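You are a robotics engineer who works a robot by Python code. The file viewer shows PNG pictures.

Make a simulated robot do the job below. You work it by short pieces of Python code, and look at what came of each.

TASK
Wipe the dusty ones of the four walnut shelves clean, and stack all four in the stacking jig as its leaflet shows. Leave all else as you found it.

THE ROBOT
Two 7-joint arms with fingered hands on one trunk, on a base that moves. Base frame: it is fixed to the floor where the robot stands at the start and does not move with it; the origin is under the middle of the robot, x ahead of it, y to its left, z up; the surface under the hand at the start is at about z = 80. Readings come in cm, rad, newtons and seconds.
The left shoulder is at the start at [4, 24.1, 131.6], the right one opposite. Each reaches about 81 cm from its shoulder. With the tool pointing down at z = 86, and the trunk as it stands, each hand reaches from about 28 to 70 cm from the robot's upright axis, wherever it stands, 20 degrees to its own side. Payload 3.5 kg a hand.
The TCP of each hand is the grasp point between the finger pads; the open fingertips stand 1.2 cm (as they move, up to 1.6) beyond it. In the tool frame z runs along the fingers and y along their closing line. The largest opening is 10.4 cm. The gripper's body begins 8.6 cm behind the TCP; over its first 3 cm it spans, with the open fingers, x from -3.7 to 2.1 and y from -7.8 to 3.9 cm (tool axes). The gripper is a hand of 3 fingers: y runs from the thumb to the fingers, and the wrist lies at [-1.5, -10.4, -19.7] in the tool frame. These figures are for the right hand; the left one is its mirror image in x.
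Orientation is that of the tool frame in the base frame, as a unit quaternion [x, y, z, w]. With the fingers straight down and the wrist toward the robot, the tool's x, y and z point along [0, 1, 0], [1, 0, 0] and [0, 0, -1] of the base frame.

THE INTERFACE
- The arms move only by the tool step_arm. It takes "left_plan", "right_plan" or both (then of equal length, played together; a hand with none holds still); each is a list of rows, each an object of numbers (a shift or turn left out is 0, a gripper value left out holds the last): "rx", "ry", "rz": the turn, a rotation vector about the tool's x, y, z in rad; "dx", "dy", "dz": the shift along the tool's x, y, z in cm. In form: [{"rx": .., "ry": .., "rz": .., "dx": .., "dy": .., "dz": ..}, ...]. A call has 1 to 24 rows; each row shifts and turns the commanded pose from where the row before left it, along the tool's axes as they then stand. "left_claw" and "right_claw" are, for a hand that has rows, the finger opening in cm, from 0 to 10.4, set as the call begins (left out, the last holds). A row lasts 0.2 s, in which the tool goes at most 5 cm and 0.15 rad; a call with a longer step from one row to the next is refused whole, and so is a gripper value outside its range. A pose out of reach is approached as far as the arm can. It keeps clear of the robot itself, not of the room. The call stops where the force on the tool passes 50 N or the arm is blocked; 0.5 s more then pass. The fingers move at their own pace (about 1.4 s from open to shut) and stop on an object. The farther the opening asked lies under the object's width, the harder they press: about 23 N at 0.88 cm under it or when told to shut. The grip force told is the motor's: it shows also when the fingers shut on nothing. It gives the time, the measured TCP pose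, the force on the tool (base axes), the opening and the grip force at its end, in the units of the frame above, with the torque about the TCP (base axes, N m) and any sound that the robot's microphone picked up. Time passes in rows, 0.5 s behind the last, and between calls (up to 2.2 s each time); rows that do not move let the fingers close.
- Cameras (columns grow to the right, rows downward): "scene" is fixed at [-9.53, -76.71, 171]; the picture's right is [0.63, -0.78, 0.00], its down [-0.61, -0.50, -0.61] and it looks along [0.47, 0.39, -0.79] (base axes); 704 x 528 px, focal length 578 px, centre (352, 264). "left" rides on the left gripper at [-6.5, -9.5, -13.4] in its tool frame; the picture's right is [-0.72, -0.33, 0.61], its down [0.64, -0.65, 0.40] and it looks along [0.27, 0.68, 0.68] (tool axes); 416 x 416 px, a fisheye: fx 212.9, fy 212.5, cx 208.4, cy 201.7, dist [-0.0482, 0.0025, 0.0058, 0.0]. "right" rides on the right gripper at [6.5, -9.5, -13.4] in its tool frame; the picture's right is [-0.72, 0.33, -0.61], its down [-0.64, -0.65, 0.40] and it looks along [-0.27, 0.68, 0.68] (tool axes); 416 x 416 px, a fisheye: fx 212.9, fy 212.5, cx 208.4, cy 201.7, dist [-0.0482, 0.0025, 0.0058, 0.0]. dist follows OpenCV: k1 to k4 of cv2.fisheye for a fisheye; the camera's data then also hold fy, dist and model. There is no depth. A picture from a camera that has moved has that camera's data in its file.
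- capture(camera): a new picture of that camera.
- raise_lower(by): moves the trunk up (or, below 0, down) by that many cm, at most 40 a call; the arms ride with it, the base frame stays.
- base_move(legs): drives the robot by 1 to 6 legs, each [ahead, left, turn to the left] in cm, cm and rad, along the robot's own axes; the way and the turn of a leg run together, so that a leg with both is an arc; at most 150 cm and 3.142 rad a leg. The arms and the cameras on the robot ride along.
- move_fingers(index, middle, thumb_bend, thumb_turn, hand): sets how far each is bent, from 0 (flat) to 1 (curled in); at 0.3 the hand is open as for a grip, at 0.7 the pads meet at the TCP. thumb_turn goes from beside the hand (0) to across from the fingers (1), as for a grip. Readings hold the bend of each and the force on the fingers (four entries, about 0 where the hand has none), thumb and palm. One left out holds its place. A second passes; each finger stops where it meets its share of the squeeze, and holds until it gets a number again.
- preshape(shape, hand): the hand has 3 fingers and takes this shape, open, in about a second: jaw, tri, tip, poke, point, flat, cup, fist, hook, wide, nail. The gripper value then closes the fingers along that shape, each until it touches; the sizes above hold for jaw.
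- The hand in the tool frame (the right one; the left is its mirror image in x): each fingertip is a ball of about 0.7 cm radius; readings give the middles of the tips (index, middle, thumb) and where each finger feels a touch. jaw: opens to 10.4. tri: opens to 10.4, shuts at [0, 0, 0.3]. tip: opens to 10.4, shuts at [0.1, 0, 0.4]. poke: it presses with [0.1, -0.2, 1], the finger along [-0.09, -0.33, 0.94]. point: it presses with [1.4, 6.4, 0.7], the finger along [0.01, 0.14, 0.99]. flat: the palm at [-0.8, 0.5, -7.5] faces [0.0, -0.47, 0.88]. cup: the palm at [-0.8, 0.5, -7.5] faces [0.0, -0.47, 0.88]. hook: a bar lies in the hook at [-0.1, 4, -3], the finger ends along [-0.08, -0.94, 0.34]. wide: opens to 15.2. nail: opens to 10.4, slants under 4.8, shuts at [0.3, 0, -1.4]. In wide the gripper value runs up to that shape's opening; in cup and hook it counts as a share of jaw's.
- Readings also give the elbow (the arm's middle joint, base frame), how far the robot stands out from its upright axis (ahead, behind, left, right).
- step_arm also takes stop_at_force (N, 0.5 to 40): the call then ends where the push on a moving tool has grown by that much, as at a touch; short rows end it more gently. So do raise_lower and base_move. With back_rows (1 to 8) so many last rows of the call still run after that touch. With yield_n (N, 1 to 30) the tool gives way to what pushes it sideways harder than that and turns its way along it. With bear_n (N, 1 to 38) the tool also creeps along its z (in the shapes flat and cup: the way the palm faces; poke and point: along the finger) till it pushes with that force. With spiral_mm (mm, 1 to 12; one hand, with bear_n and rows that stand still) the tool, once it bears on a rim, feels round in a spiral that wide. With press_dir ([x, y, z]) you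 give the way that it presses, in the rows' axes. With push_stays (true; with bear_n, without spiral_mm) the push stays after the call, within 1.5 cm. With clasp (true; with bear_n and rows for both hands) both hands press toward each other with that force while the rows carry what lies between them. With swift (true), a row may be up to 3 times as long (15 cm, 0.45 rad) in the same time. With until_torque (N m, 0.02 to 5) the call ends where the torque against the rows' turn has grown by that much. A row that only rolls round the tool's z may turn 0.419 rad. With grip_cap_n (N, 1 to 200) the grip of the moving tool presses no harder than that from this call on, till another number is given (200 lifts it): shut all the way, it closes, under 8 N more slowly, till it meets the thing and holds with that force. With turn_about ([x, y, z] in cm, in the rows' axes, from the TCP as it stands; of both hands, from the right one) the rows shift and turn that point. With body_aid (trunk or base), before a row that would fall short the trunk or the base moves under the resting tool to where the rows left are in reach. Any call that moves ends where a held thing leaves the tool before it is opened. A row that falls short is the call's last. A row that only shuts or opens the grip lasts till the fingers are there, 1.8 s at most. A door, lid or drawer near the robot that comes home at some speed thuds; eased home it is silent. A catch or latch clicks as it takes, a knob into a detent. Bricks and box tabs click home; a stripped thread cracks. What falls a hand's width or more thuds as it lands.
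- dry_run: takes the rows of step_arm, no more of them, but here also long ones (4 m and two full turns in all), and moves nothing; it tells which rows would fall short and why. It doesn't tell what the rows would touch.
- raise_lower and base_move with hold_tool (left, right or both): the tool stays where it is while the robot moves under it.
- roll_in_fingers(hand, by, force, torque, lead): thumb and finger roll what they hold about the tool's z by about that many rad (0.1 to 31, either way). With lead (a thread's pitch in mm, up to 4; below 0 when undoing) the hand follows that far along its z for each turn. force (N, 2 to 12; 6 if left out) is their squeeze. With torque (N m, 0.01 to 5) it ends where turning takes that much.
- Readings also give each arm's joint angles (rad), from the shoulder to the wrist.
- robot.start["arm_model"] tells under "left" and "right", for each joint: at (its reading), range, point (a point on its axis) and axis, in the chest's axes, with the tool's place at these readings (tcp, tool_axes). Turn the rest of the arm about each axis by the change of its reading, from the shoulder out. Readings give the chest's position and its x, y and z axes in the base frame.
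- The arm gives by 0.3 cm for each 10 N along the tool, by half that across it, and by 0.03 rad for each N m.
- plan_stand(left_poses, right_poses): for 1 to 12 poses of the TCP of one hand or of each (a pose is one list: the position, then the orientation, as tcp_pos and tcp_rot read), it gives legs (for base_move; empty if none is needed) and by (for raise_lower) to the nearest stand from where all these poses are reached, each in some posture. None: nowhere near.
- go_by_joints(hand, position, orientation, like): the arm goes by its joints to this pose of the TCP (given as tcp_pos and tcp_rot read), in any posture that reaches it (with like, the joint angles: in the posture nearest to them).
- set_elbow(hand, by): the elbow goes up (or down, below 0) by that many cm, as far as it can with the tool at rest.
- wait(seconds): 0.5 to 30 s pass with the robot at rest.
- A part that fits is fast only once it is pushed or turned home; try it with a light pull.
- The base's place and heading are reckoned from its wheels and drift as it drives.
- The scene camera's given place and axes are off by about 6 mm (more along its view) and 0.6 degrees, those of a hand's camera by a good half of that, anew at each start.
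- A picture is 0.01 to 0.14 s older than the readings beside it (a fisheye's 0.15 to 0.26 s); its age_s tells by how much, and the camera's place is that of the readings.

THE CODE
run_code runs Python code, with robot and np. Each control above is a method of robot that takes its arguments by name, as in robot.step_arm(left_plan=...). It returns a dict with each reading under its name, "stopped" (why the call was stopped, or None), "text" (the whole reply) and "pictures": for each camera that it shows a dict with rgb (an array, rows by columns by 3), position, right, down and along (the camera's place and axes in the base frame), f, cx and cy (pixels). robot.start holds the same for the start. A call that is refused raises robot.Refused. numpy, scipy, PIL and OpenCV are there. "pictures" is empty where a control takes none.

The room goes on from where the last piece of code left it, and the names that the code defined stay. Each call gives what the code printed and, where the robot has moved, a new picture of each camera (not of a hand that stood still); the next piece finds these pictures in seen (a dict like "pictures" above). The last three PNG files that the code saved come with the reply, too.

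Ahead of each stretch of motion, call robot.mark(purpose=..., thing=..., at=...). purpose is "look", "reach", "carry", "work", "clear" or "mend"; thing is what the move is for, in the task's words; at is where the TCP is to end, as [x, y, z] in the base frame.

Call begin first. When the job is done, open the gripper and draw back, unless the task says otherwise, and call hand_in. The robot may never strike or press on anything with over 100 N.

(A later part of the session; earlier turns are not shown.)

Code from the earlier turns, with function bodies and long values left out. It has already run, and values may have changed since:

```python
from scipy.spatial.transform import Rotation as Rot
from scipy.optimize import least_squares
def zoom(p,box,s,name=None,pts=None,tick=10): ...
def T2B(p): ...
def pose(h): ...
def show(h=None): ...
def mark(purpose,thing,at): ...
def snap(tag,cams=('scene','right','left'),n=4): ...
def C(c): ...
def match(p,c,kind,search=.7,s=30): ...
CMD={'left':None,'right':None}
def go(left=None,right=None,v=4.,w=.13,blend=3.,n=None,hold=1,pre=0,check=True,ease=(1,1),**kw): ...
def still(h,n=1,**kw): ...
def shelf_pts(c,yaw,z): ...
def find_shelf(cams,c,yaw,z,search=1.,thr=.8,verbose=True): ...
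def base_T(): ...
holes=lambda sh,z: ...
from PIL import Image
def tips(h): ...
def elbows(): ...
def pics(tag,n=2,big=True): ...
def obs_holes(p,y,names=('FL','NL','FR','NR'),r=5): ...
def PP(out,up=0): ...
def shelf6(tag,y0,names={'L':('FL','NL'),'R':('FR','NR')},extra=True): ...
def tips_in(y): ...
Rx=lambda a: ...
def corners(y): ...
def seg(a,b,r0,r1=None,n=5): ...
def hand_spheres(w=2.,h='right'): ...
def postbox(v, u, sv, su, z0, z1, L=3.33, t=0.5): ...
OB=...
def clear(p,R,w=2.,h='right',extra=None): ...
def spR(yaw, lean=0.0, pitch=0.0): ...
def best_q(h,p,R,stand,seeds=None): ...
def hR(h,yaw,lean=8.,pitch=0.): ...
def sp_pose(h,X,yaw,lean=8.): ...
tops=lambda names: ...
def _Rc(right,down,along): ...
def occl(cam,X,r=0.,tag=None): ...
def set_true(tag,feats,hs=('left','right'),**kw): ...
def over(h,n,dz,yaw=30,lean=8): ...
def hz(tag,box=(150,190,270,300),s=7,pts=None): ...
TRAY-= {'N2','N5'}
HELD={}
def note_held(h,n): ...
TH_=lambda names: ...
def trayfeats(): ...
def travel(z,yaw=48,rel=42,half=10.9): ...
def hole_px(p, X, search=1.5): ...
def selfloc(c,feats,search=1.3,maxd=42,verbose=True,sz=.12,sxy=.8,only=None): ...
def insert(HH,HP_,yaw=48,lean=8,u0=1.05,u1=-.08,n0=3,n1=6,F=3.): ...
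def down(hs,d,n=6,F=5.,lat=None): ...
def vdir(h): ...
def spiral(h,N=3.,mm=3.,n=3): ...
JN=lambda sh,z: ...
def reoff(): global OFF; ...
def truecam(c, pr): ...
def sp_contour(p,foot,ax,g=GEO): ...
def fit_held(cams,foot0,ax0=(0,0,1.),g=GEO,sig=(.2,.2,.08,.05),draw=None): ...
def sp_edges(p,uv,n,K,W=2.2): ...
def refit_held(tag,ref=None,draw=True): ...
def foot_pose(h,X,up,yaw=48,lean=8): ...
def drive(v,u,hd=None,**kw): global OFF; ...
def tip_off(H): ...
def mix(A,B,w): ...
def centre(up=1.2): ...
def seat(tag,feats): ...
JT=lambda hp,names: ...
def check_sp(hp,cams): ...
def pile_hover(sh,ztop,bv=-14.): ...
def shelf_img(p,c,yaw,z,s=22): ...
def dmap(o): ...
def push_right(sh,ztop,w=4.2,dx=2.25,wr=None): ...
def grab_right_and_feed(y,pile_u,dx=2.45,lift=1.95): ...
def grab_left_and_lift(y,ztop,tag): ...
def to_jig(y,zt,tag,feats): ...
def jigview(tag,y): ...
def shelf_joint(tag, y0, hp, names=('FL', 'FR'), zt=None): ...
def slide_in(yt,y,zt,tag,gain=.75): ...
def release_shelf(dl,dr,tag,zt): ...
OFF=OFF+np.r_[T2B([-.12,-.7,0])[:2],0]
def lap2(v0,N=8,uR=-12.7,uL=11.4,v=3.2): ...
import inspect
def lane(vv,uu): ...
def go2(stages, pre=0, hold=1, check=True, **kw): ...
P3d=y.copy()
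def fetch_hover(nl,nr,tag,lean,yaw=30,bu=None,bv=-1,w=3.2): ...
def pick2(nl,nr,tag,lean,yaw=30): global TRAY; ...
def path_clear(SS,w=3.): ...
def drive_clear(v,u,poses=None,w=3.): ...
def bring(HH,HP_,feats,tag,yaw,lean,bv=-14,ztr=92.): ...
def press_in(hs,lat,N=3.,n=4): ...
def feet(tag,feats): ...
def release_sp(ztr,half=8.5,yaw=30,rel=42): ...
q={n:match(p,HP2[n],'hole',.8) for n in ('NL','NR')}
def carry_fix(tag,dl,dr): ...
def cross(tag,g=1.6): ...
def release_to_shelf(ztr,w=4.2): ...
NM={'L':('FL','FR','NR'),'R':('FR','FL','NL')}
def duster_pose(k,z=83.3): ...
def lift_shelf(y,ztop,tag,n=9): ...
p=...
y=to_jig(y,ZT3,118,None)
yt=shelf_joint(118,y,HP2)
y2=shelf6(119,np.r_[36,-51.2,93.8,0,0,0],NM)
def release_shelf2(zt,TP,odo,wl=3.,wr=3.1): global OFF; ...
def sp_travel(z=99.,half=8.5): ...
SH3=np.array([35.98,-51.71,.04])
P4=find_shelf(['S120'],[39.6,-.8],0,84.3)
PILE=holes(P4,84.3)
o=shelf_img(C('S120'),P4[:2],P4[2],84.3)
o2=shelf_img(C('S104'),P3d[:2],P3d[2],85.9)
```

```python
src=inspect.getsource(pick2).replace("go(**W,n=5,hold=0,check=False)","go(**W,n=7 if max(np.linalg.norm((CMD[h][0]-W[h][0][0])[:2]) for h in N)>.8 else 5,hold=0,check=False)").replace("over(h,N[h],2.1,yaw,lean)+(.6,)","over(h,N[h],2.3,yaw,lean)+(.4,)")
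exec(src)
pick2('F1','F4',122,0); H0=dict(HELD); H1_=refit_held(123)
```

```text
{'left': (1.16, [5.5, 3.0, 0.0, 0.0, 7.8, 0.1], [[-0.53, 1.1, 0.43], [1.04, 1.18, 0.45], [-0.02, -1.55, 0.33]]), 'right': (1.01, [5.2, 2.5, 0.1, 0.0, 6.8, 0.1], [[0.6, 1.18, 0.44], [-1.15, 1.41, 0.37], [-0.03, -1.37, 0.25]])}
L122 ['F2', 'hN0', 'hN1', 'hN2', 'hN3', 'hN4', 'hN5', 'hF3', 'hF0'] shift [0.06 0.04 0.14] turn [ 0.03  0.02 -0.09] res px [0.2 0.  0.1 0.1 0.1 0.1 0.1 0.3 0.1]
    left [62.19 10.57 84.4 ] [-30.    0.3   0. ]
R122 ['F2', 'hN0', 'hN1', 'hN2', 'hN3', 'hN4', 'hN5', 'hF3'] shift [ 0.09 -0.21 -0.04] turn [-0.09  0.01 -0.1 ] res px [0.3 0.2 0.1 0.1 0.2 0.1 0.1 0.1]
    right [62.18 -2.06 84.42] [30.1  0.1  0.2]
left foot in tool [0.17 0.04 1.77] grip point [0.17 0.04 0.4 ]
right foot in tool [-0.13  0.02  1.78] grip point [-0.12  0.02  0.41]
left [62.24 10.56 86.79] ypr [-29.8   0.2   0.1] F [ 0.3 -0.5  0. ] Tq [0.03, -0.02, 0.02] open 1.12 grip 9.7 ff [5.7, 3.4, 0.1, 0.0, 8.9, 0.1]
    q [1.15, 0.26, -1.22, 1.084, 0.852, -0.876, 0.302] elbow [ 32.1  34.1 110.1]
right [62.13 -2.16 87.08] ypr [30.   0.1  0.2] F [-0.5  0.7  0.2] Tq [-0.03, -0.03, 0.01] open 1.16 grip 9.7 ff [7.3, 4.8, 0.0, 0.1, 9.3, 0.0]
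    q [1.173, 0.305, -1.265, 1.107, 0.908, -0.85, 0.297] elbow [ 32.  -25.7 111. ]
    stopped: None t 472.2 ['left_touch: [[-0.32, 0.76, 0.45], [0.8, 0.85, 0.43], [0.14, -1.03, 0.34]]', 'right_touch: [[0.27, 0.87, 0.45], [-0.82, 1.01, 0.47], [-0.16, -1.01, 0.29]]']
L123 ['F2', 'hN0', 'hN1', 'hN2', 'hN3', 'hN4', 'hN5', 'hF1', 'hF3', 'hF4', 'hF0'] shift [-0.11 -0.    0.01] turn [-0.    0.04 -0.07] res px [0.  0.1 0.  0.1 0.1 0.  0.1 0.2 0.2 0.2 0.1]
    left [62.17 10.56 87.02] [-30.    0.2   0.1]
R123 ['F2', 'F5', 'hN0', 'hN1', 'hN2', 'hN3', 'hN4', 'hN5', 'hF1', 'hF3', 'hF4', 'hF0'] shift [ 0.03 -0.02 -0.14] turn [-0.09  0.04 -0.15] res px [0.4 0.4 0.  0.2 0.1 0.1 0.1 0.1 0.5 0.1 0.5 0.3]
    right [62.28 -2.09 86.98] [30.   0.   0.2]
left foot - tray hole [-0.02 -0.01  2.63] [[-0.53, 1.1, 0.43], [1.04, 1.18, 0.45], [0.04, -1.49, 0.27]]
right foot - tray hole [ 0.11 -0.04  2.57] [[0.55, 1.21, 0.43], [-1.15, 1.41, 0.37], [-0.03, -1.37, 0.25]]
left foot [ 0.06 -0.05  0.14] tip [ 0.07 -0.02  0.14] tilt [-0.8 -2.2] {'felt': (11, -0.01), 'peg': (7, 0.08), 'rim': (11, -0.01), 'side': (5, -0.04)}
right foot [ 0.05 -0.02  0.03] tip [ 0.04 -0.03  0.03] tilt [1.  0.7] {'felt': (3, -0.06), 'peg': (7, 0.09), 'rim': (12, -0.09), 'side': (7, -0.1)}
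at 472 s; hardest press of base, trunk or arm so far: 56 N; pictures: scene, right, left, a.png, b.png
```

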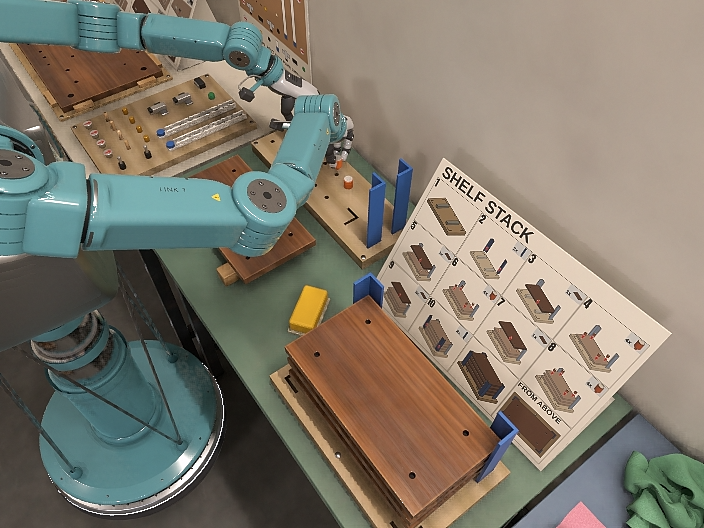

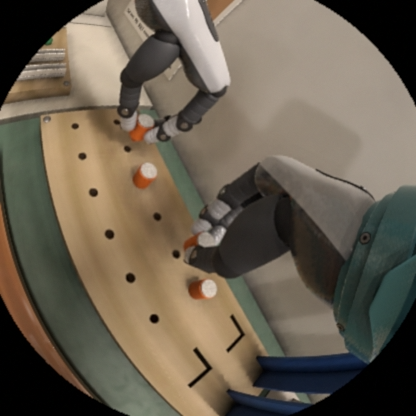

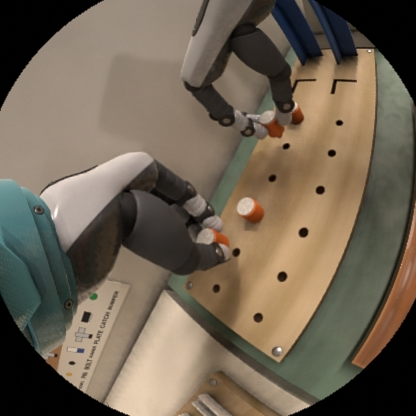

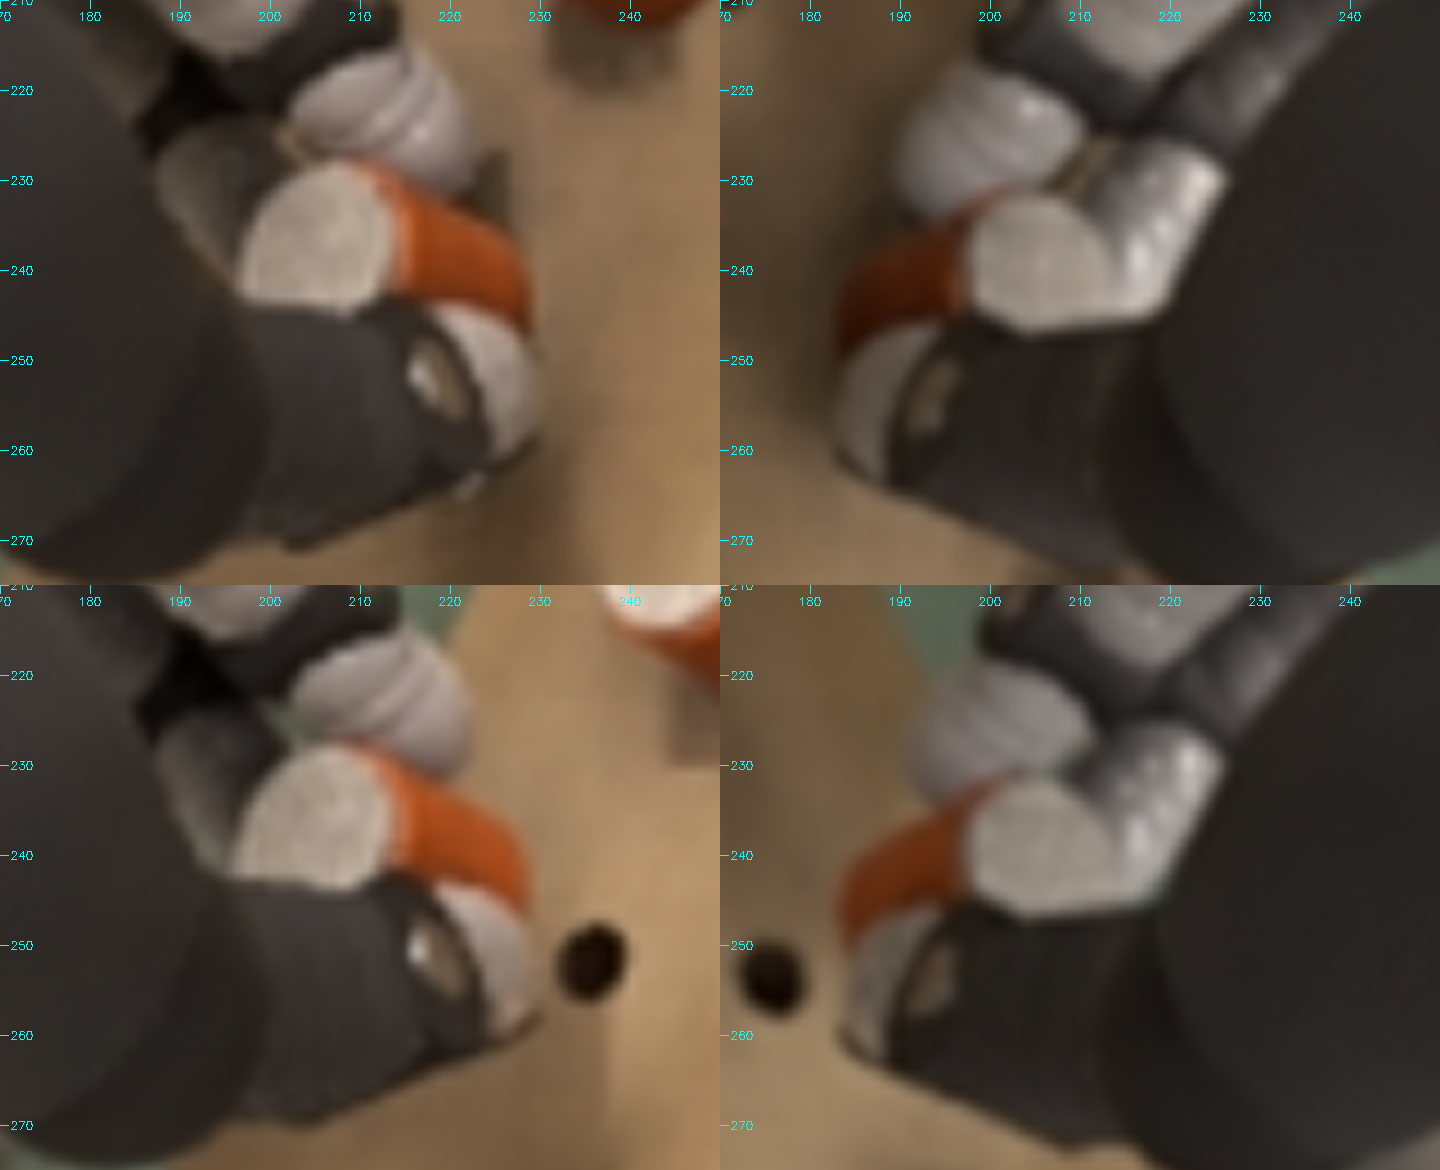

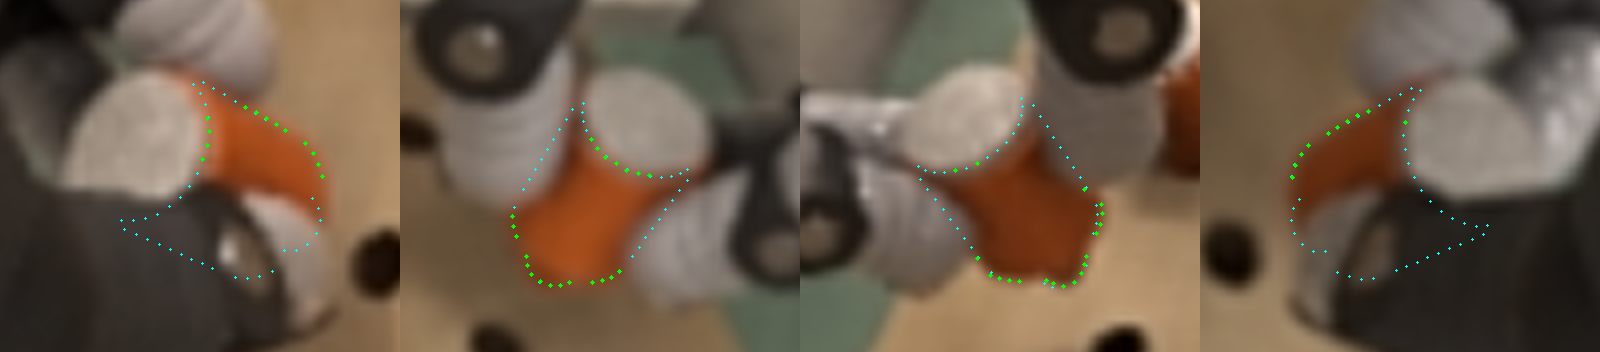

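```python
HELD.update(mix(H0,H1_,.6))
HP3=shelf_pts(SH3[:2],SH3[2],93.8); HP_=HP3; HH={'left':'FL','right':'FR'}; F3=holes(SH3,93.8)
for yaw in (30,40,50):
    print(yaw,[clear(*foot_pose(h,HP_[HH[h]],up,yaw,0),w,h)[0] for h in HH for up,w in ((0,1.6),(0,3.1),(2.6,1.6))])
bring(HH,HP_,F3,124,45,0,-14,99.5); reoff(); snap(124,n=10); set_true(124,F3,search=.9); H2_=refit_held(124); tip_off(HELD); tip_off(H2_)
```

```text
30 [0.75, 1.02, 1.0, 0.88, 1.13, 1.1]
40 [1.33, 1.45, 1.39, 1.45, 1.53, 1.46]
50 [1.68, 1.86, 1.68, 1.74, 1.94, 1.74]
left min clearance (5.25, 'wall') row 0 [61.4 10.6 88.2]
right min clearance (5.13, 'wall') row 0 [61.5 -2.1 88.1]
hand-hand 5.24
left min clearance (8.23, 'FL') row 25 [ 29.9 -33.   99.5]
right min clearance (3.83, 'FL') row 15 [ 34.8 -35.3  99.5]
hand-hand 13.65
elbows rel. base [array([ 25.,  45., 113.]), array([ 25., -45., 115.])] ['hardest press of base, trunk or arm so far: 56 N']
base (array([-13.53321574, -52.82757918]), np.float64(0.04792269135080266)) None t 477.7
left min clearance (1.55, 'FL') row 5 [ 40.6 -40.7  98.1]
right min clearance (1.61, 'FR') row 5 [ 40.6 -62.7  98.2]
hand-hand 13.77
left [ 40.66 -40.52  98.02] ypr [-44.9  -1.    0.5] F [-0.1  0.6  0. ] Tq [0.0, 0.02, 0.02] open 1.12 grip 10.2 ff [6.5, 5.1, 0.0, 0.1, 9.4, 0.0]
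    q [1.199, 0.644, -1.108, 1.677, 1.14, -1.11, 0.143] elbow [ 15.  -11.5 113.4]
right [ 40.73 -62.39  98.25] ypr [45.2  0.1  1.1] F [ 0.3  0.5 -0.8] Tq [0.0, -0.04, 0.04] open 1.12 grip 9.6 ff [5.4, 3.5, 0.1, 0.0, 8.5, 0.1]
    q [1.258, 0.651, -1.201, 1.684, 1.145, -1.056, 0.185] elbow [ 15.8 -92.  114.3]
    stopped: None t 479.5 ['left_touch: [[-0.32, 0.78, 0.37], [0.88, 0.81, 0.45], [0.06, -1.05, 0.19]]', 'right_touch: [[0.21, 0.9, 0.37], [-0.85, 1.04, 0.4], [-0.06, -0.83, 0.37]]']
elbows rel. base [array([ 29.,  40., 113.]), array([ 29., -40., 114.])] ['hardest press of base, trunk or arm so far: 56 N']
L124 ['FL', 'NL', 'FR', 'NR'] shift [-0.26 -0.53  0.05] turn [ 0.04 -0.01 -0.22] res px [0.2 0.1 0.2 0.1]
    left [ 40.39 -41.17  98.16] [-45.1  -0.9   0.5]
R124 ['FL', 'NL', 'FR', 'NR'] shift [-0.3  -0.81 -0.1 ] turn [-0.15  0.06 -0.13] res px [0.4 0.1 0.1 0.1]
    right [ 40.47 -63.09  98.  ] [45.  0.  1.]
left foot - hole [-0.22 -0.44  2.67] tilt [-0.2 -0. ]
right foot - hole [-0.16 -0.45  2.44] tilt [-0.1  0. ]
L124 ['FL', 'NL', 'FR', 'NR'] shift [0.   0.14 0.05] turn [ 0.03 -0.01 -0.22] res px [0.1 0.1 0.2 0.1]
    left [ 40.39 -41.17  98.16] [-45.1  -0.9   0.5]
R124 ['FL', 'NL', 'FR', 'NR'] shift [-0.04 -0.13 -0.1 ] turn [-0.15  0.06 -0.13] res px [0.4 0.1 0.1 0.1]
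    right [ 40.47 -63.1   98.  ] [45.  0.  1.]
left foot [ 0.04 -0.07 -0.01] tip [ 0.03 -0.06 -0.01] tilt [ 0.4 -0.5] {'felt': (4, -0.01), 'peg': (7, 0.02), 'rim': (8, 0.03), 'side': (5, -0.02)}
right foot [ 0.05  0.06 -0.06] tip [ 0.04  0.08 -0.06] tilt [ 0.1 -1.3] {'felt': (8, -0.03), 'peg': (7, -0.06), 'rim': (8, -0.13), 'side': (7, -0.1)}
left tip - hole [-0.22 -0.44  1.77] foot in tool [0.16 0.08 1.69]
right tip - hole [-0.16 -0.45  1.54] foot in tool [-0.15  0.04  1.76]
left tip - hole [-0.19 -0.5   1.77] foot in tool [0.14 0.16 1.69]
right tip - hole [-0.11 -0.37  1.49] foot in tool [-0.14  0.11  1.82]
at 479 s; hardest press of base, trunk or arm so far: 56 N; pictures: scene, right, left, a.png, b.png
```

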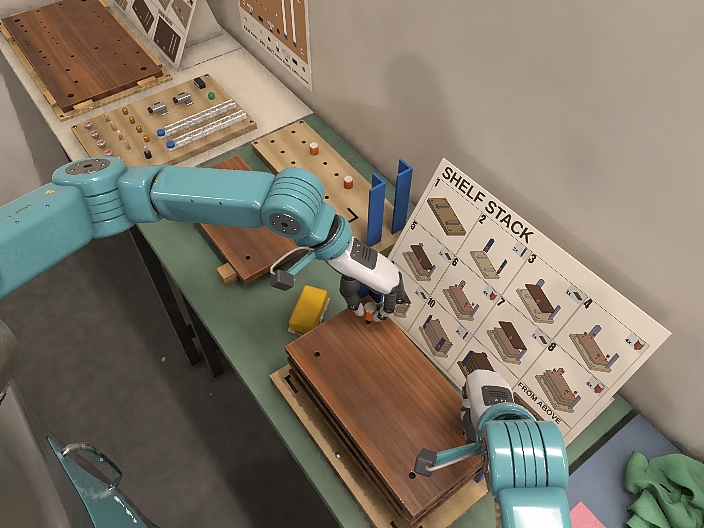

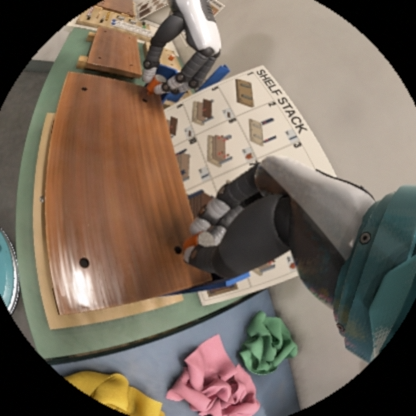

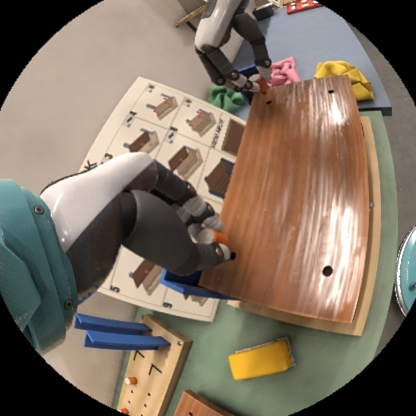

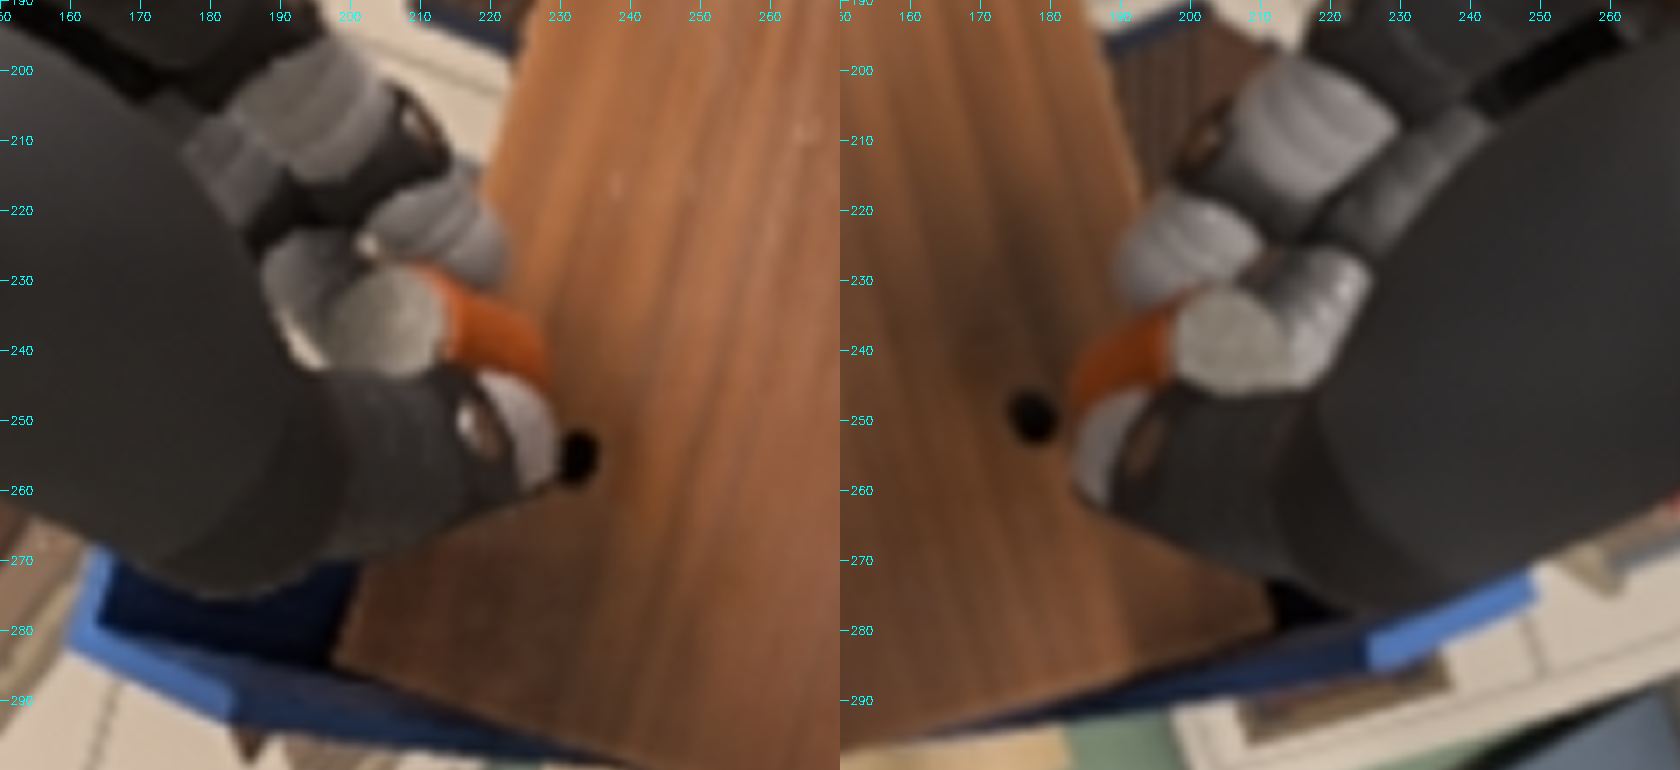

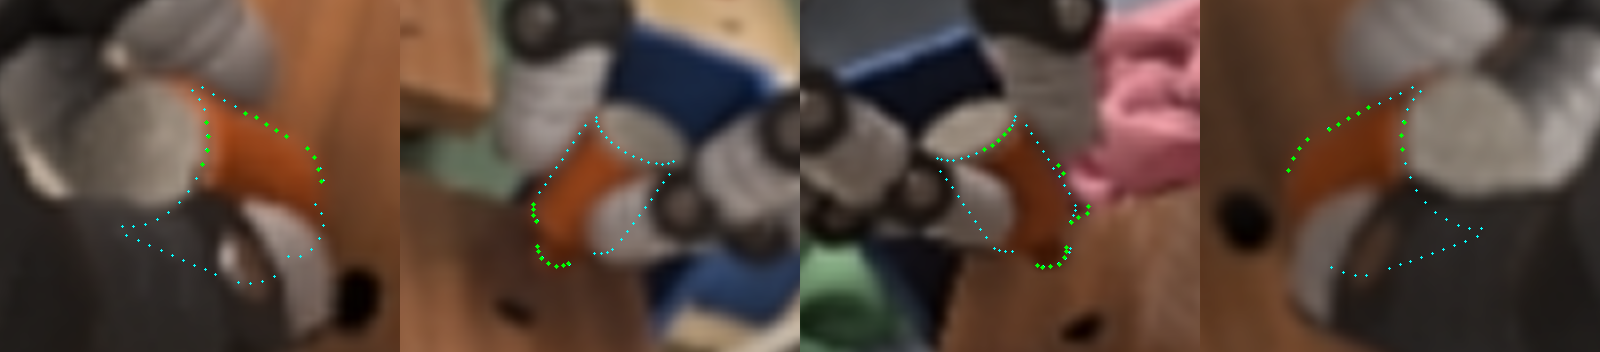

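```python
HELD.update(mix(HELD,H2_,.6)); HB={k:v.copy() for k,v in HP_.items()}; HB['FL']+=[0,-.05,0]; HB['NL']+=[0,-.05,0]
mark('carry','spacers',foot_pose('right',HP_[HH['right']],0,45,0)[0])
insert(HH,HB,u0=1.15,n0=4,F=3.5); show(); o=feet(125,F3); cross(125)
```

```text
left [ 40.52 -40.96  95.44] ypr [-44.9  -1.    0.5] F [-0.9  1.3  1. ] Tq [-0.01, -0.04, 0.03] open 1.12 grip 10.2 ff [6.6, 5.0, 0.1, 0.0, 9.9, 0.0]
    q [1.152, 0.642, -1.121, 1.644, 1.117, -1.058, 0.112] elbow [ 14.5 -12.5 112.5]
right [ 40.63 -62.71  95.8 ] ypr [45.2  0.1  1.1] F [-0.1  0.1  1.8] Tq [0.01, -0.02, -0.01] open 1.12 grip 10.1 ff [5.7, 3.8, 0.0, 0.0, 8.7, 0.0]
    q [1.218, 0.634, -1.216, 1.655, 1.107, -1.014, 0.178] elbow [ 15.5 -92.3 113.4]
    stopped: None t 482.0 ['left_touch: [[-0.34, 0.8, 0.43], [0.71, 0.95, 0.45], [0.16, -1.02, 0.32]]', 'right_touch: [[0.27, 0.89, 0.4], [-0.75, 1.02, 0.44], [-0.11, -0.83, 0.33]]']
L125 ['NL', 'NR'] shift [0.07 0.08 0.06] turn [-0.05  0.02 -0.  ] res px [0.  0.1]
    left [ 40.51 -40.8   95.48] [-44.9  -1.    0.7]
R125 ['NL', 'NR'] shift [-0.03 -0.09 -0.05] turn [-0.04 -0.02 -0.16] res px [0.1 0. ]
    right [ 40.51 -62.7   95.63] [45.   0.1  0.9]
left foot - hole [-0.07 -0.11 -0.01]
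right foot - hole [-0.09 -0.01  0.04]
at 482 s; hardest press of base, trunk or arm so far: 56 N; pictures: scene, right, left, a.png
```

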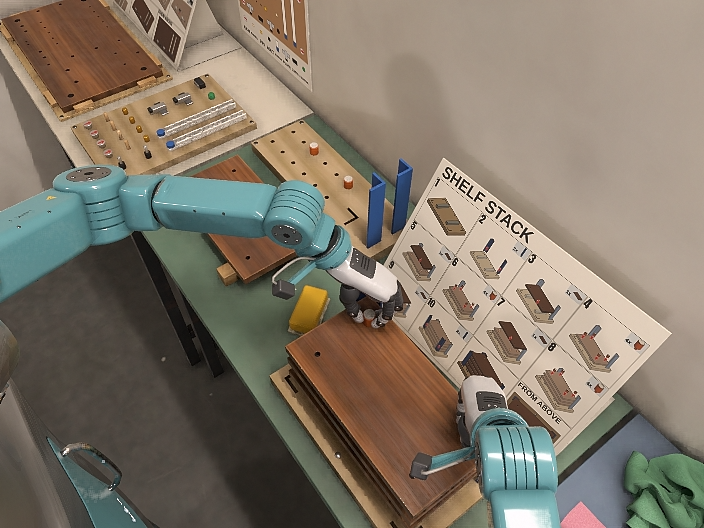

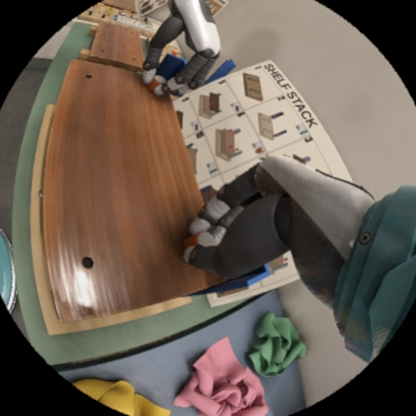

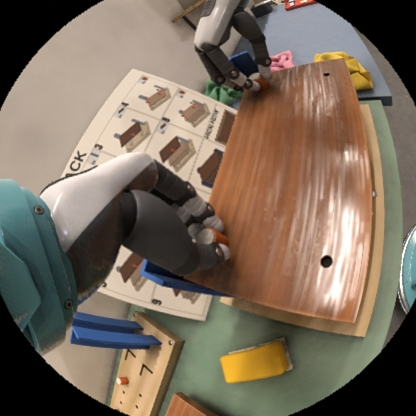

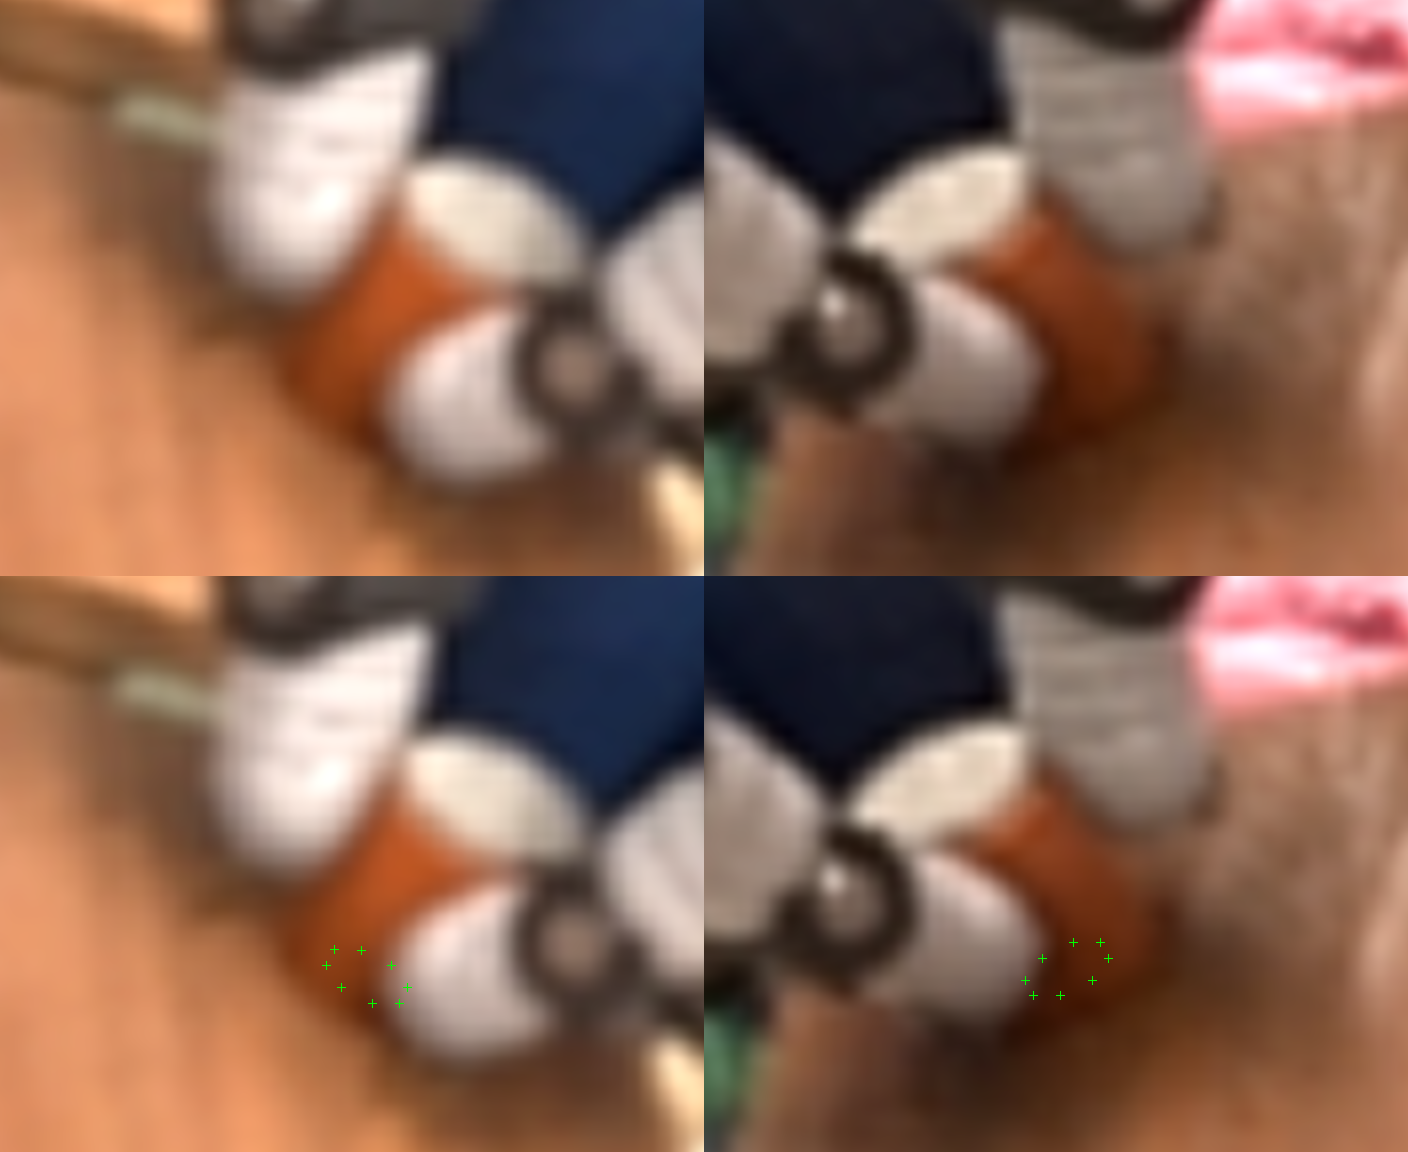

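```python
mark('work','spacers',pose('right')[0]); still('both',2,bear_n=4); show()
release_sp(99.3); snap(126,('scene',),6)
HP3s=shelf_pts(SH3[:2],SH3[2],93.65); check_sp({k:HP3s[k] for k in ('FL','FR')},['S126'])
assert drive_clear(0,0,None,3.2)>2
fetch_hover('F2','F5',127,0,30,0,0); pics(127,6)
p=C('S127'); q={n:match(p,HP3s[n],'hole',.8) for n in ('NL','NR')}; print({n:((a-HP3s[n]).round(2),round(s,2)) for n,(a,s) in q.items()}); check_sp({k:HP3s[k] for k in ('FL','FR')},['S127'])
```

```text
left [ 40.51 -40.96  95.42] ypr [-44.9  -0.9   0.6] F [0.2 0.3 4.7] Tq [0.0, 0.01, 0.0] open 1.14 grip 9.3 ff [6.6, 5.3, 0.0, 0.0, 10.0, 0.1]
    q [1.152, 0.642, -1.121, 1.644, 1.115, -1.056, 0.112] elbow [ 14.5 -12.5 112.5]
right [ 40.62 -62.72  95.77] ypr [45.2  0.   1.2] F [ 0.  -0.5  4. ] Tq [0.0, -0.01, 0.03] open 1.14 grip 10.2 ff [6.0, 3.9, 0.1, 0.1, 9.1, 0.1]
    q [1.216, 0.634, -1.216, 1.655, 1.105, -1.012, 0.178] elbow [ 15.5 -92.3 113.4]
    stopped: None t 482.7 ['left_touch: [[-0.29, 0.81, 0.34], [0.83, 0.9, 0.42], [0.11, -1.07, 0.29]]', 'right_touch: [[0.37, 0.86, 0.38], [-0.78, 0.94, 0.24], [-0.06, -0.81, 0.3]]']
Traceback (most recent call last):
  File "code206", line 2, in <module>
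    release_sp(99.3); snap(126,('scene',),6)
    ~~~~~~~~~~^^^^^^
  File "code179", line 2, in release_sp
    reoff(); b,_=base_T(); CMD['left']=CMD['right']=None
    ~~~~~^^
  File "code131", line 4, in reoff
    d=np.mean([CMD[h][0]-pose(h)[0] for h in ('left','right')],0); OFF=OFF+np.r_[T2B(d*[1,1,0])[:2],0]
               ~~~~~~^^^
TypeError: 'NoneType' object is not subscriptable
at 483 s; hardest press of base, trunk or arm so far: 56 N; pictures: scene
```

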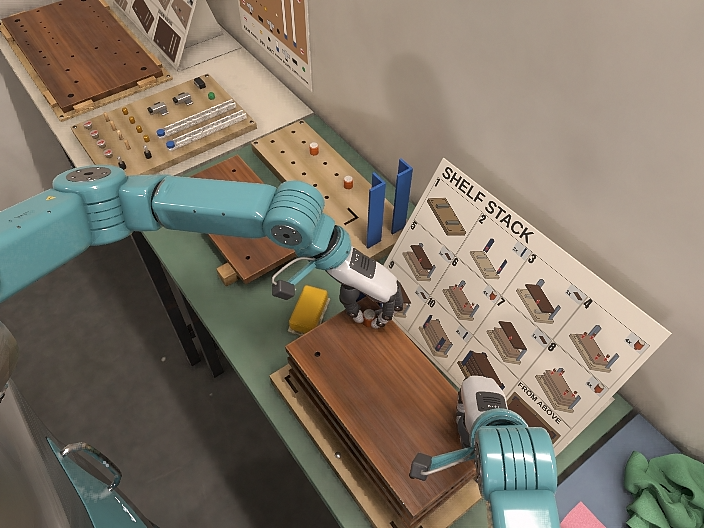

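```python
CMD['left']=pose('left'); CMD['right']=pose('right')
release_sp(99.3); snap(126,('scene',),6)
HP3s=shelf_pts(SH3[:2],SH3[2],93.65); check_sp({k:HP3s[k] for k in ('FL','FR')},['S126'])
assert drive_clear(0,0,None,3.2)>2
fetch_hover('F2','F5',127,0,30,0,0); snap(127,('scene',),8)
p=C('S127'); q={n:match(p,HP3s[n],'hole',.8) for n in ('NL','NR')}; print({n:((a-HP3s[n]).round(2),round(s,2)) for n,(a,s) in q.items()}); check_sp({k:HP3s[k] for k in ('FL','FR')},['S127'])
```

```text
left min clearance (1.92, 'FL') row 0 [ 40.5 -41.   95.9]
right min clearance (1.7, 'FR') row 0 [ 40.6 -62.7  96.2]
hand-hand 9.59
left [ 28.3  -43.87  99.22] ypr [-30.   -0.1  -0.3] F [-0.5  0.1 -0.7] Tq [0.0, -0.01, -0.02] open 2.91 grip 0.1 ff [0.0, 0.0, 0.1, 0.0, 0.0, 0.0]
    q [1.103, 0.691, -1.129, 2.255, 0.775, -1.452, 0.848] elbow [ 13.3 -11.5 111.6]
right [ 28.13 -60.95  99.22] ypr [29.7  0.1  0.1] F [ 0.5 -0.3  0.6] Tq [-0.01, -0.02, -0.02] open 3.07 grip 0.1 ff [0.0, 0.1, 0.1, 0.0, 0.0, 0.1]
    q [1.183, 0.712, -1.229, 2.264, 0.778, -1.407, 0.918] elbow [ 13.6 -94.  113.3]
    stopped: None t 486.2 []
elbows rel. base [array([ 27.,  41., 112.]), array([ 27., -41., 113.])] ['hardest press of base, trunk or arm so far: 56 N']
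FL [('S126', [0.09, 0.04], 18)]
FR [('S126', [0.06, -0.06], 18)]
left min clearance (6.44, 'FL') row 6 [ 31.2 -33.   99.2]
right min clearance (2.77, 'FL') row 14 [ 34.8 -35.6  99.2]
hand-hand 9.7
left min clearance (6.44, 'FL') row 6 [ 31.2 -33.   99.2]
right min clearance (2.77, 'FL') row 14 [ 34.8 -35.6  99.2]
hand-hand 9.7
base (array([-0.04803776,  0.69579869]), np.float64(-0.525035103780021)) None t 489.7
left min clearance (4.23, 'wall') row 8 [62.1  6.4 87.4]
right min clearance (4.26, 'wall') row 8 [62.1 -6.3 87.4]
hand-hand 5.3
left [62.13  6.37 87.39] ypr [-30.1  -0.1  -0.2] F [ 0.2 -0.1 -0.3] Tq [0.0, 0.0, 0.01] open 2.91 grip 0.0 ff [0.0, 0.1, 0.0, 0.0, 0.1, 0.1]
    q [1.126, 0.288, -1.164, 1.126, 0.841, -0.913, 0.276] elbow [ 32.   30.  109.5]
right [62.19 -6.46 87.45] ypr [29.8  0.1  0.2] F [-0.4  0.1  0.5] Tq [0.01, -0.01, 0.0] open 3.07 grip 0.1 ff [0.0, 0.0, 0.0, 0.0, 0.0, 0.1]
    q [1.182, 0.288, -1.272, 1.11, 0.895, -0.862, 0.319] elbow [ 31.9 -29.9 110.6]
    stopped: None t 492.0 []
elbows rel. base [array([ 32.,  30., 109.]), array([ 32., -30., 111.])] ['hardest press of base, trunk or arm so far: 56 N']
L127 ['F5', 'hN0', 'hN1', 'hN2', 'hN3', 'hN4', 'hN5', 'hF1', 'hF3', 'hF4', 'hF0'] shift [-0.03  0.04  0.19] turn [ 0.03  0.02 -0.25] res px [0.1 0.  0.1 0.1 0.  0.1 0.1 0.1 0.2 0.2 0.3]
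    left [62.23  6.41 87.57] [-30.4   0.   -0. ]
R127 ['F2', 'hN0', 'hN1', 'hN2', 'hN3', 'hN4', 'hN5', 'hF3', 'hF4'] shift [ 0.02 -0.06  0.03] turn [-0.02  0.02 -0.16] res px [0.3 0.1 0.1 0.1 0.1 0.2 0.1 0.1 0.1]
    right [62.28 -6.38 87.43] [29.7 -0.   0.3]
left off target [0.08 0.04 0.2 ]
right off target [ 0.16 -0.04  0.05]
{'NL': (array([ 0.07, -0.02,  0.  ]), 0.97), 'NR': (array([0.02, 0.01, 0.  ]), 0.95)}
FL [('S127', [0.1, 0.03], 17)]
FR [('S127', [0.06, -0.06], 17)]
at 492 s; hardest press of base, trunk or arm so far: 56 N; pictures: scene, right, left
```

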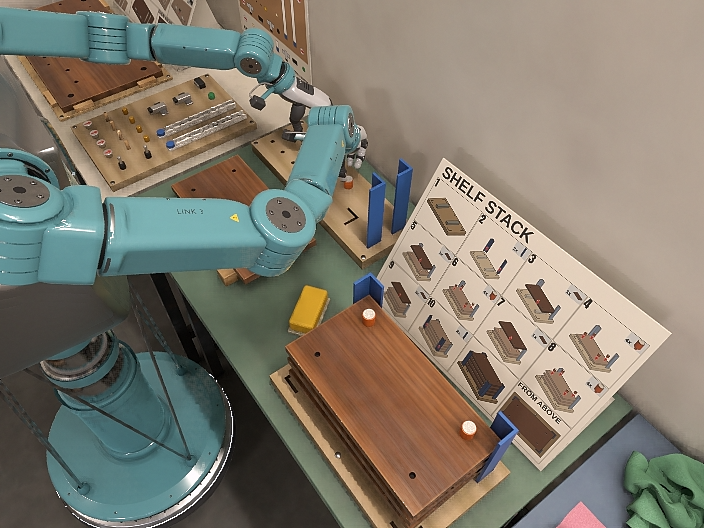

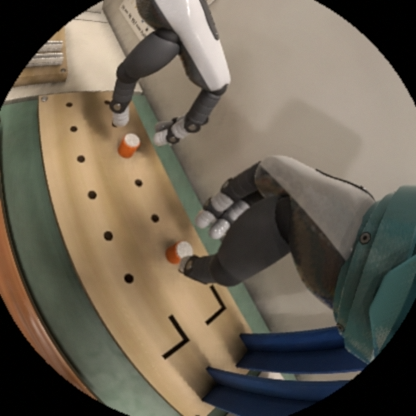

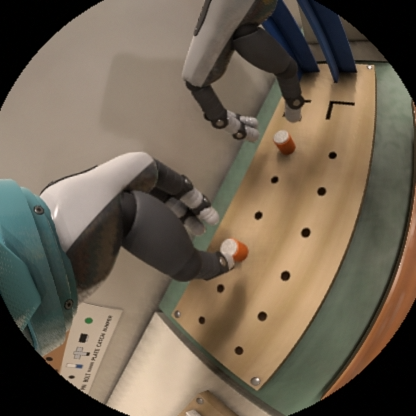

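```python
so=least_squares(lambda y:np.concatenate([(shelf_pts(y[:2],y[2],93.65)[n]-q[n][0])[:2] for n in q]),SH3); SH3b=so.x; print(SH3b)
pick2('F2','F5',128,0); H0=dict(HELD); H1_=refit_held(129)
```

```text
[ 36.02554615 -51.7254735   -0.08561696]
{'left': (0.98, [6.8, 4.1, 0.1, 0.1, 9.3, 0.0], [[-0.64, 0.95, 0.52], [1.19, 1.3, 0.39], [-0.06, -1.42, 0.28]]), 'right': (1.08, [5.3, 1.6, 0.0, 0.0, 5.9, 0.0], [[0.62, 1.19, 0.56], [-1.07, 1.23, 0.39], [0.03, -1.62, 0.34]])}
Traceback (most recent call last):
  File "code208", line 2, in <module>
    pick2('F2','F5',128,0); H0=dict(HELD); H1_=refit_held(129)
    ~~~~~^^^^^^^^^^^^^^^^^
RuntimeError: grip
at 495 s; hardest press of base, trunk or arm so far: 56 N; pictures: scene, right, left
```

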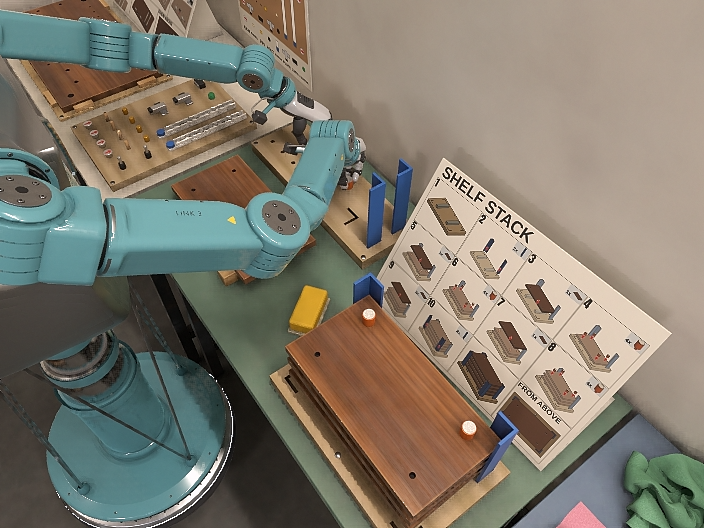

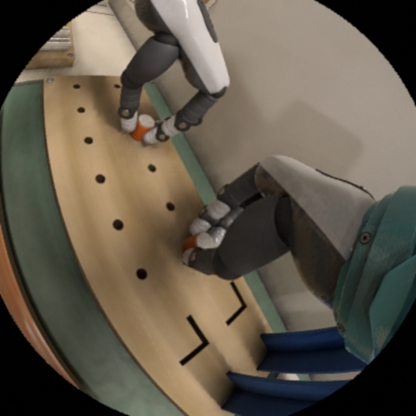

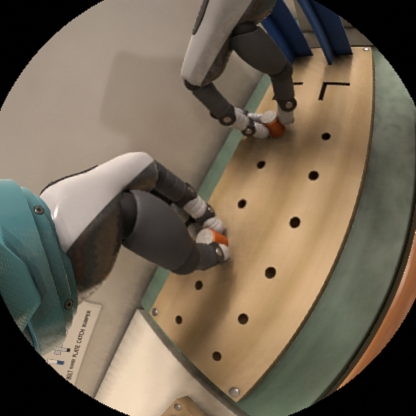

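```python
N={'left':'F2','right':'F5'}; tag=128
TRAY-={'F2','F5'}; set_true(tag,[f for f in trayfeats() if f[0] not in('hF2','hF5')]+PILE,search=.7)
for h in N: note_held(h,N[h])
mark('carry','spacers',CMD['right'][0]+[0,0,3])
go(**{h:[(CMD[h][0]+[0,0,2.6],CMD[h][1])] for h in N},n=4,hold=2,check=False)
show(); snap(tag+1,n=6); set_true(tag+1,trayfeats()+PILE,search=.7)
box=(170,210,250,275)
Image.fromarray(np.vstack([np.hstack([zoom(C(k+str(t)),box,9) for k in 'LR']) for t in (tag,tag+1)])).save('a.png')
H0=dict(HELD); H1_=refit_held(129)
```

```text
L128 ['hN0', 'hN1', 'hN2', 'hN3', 'hN4', 'hN5', 'hF1', 'hF3', 'hF4', 'hF0'] shift [-0.06 -0.07  0.2 ] turn [ 0.1   0.03 -0.19] res px [0.1 0.1 0.2 0.1 0.  0.1 0.1 0.2 0.3 0.2]
    left [62.09  6.3  84.34] [-29.9   0.   -0. ]
R128 ['hN0', 'hN1', 'hN2', 'hN3', 'hN4', 'hN5', 'hF3', 'hF4', 'hF0'] shift [ 0.05 -0.18 -0.02] turn [-0.03 -0.01 -0.29] res px [0.2 0.1 0.1 0.1 0.1 0.1 0.2 0.1 0.8]
    right [62.14 -6.34 84.36] [30.2  0.4  0. ]
left foot in tool [0.2  0.12 1.7 ] grip point [0.2  0.12 0.33]
right foot in tool [-0.12  0.08  1.72] grip point [-0.11  0.08  0.35]
left [62.2   6.37 86.82] ypr [-29.8  -0.2  -0.2] F [-0.4 -0.  -0.2] Tq [-0.04, 0.02, 0.0] open 0.98 grip 10.2 ff [6.5, 4.0, 0.0, 0.0, 9.3, 0.0]
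    q [1.124, 0.29, -1.187, 1.122, 0.836, -0.895, 0.3] elbow [ 32.   30.  109.5]
right [62.12 -6.34 86.95] ypr [30.4  0.4 -0. ] F [ 0.6 -0.7 -0.7] Tq [0.01, -0.01, -0.01] open 1.14 grip 6.6 ff [5.1, 1.6, 0.0, 0.0, 6.4, 0.1]
    q [1.169, 0.286, -1.26, 1.101, 0.904, -0.859, 0.297] elbow [ 31.9 -29.9 110.1]
    stopped: None t 496.7 ['left_touch: [[-0.35, 0.66, 0.46], [0.91, 0.91, 0.33], [0.13, -0.88, 0.32]]', 'right_touch: [[0.36, 0.77, 0.37], [-0.74, 0.62, 0.4], [-0.04, -1.03, 0.28]]']
L129 ['hN0', 'hN1', 'hN2', 'hN3', 'hN4', 'hN5', 'hF1', 'hF2', 'hF3', 'hF4', 'hF5', 'hF0'] shift [-0.14 -0.13  0.09] turn [ 0.03  0.01 -0.16] res px [0.1 0.1 0.1 0.  0.1 0.1 0.1 0.2 0.1 0.1 0.1 0.3]
    left [62.08  6.32 86.96] [-29.9  -0.   -0.1]
R129 ['hN0', 'hN1', 'hN2', 'hN3', 'hN4', 'hN5', 'hF1', 'hF2', 'hF3', 'hF4', 'hF5', 'hF0'] shift [ 0.09 -0.31  0.07] turn [-0.03  0.01 -0.28] res px [0.2 0.2 0.1 0.2 0.2 0.1 0.5 0.4 0.1 0.1 0.2 0.4]
    right [62.14 -6.37 86.96] [30.1  0.4  0.1]
left foot [0.02 0.04 0.09] tip [0.04 0.07 0.09] tilt [-1.2 -2.2] {'felt': (7, 0.0), 'peg': (7, 0.05), 'rim': (10, 0.01), 'side': (4, -0.05)}
right foot [-0.13 -0.02  0.02] tip [-0.12 -0.    0.02] tilt [-0.5 -1. ] {'felt': (5, -0.08), 'peg': (7, 0.09), 'rim': (12, -0.24), 'side': (7, -0.01)}
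at 497 s; hardest press of base, trunk or arm so far: 56 N; pictures: scene, right, left, a.png, b.png
```

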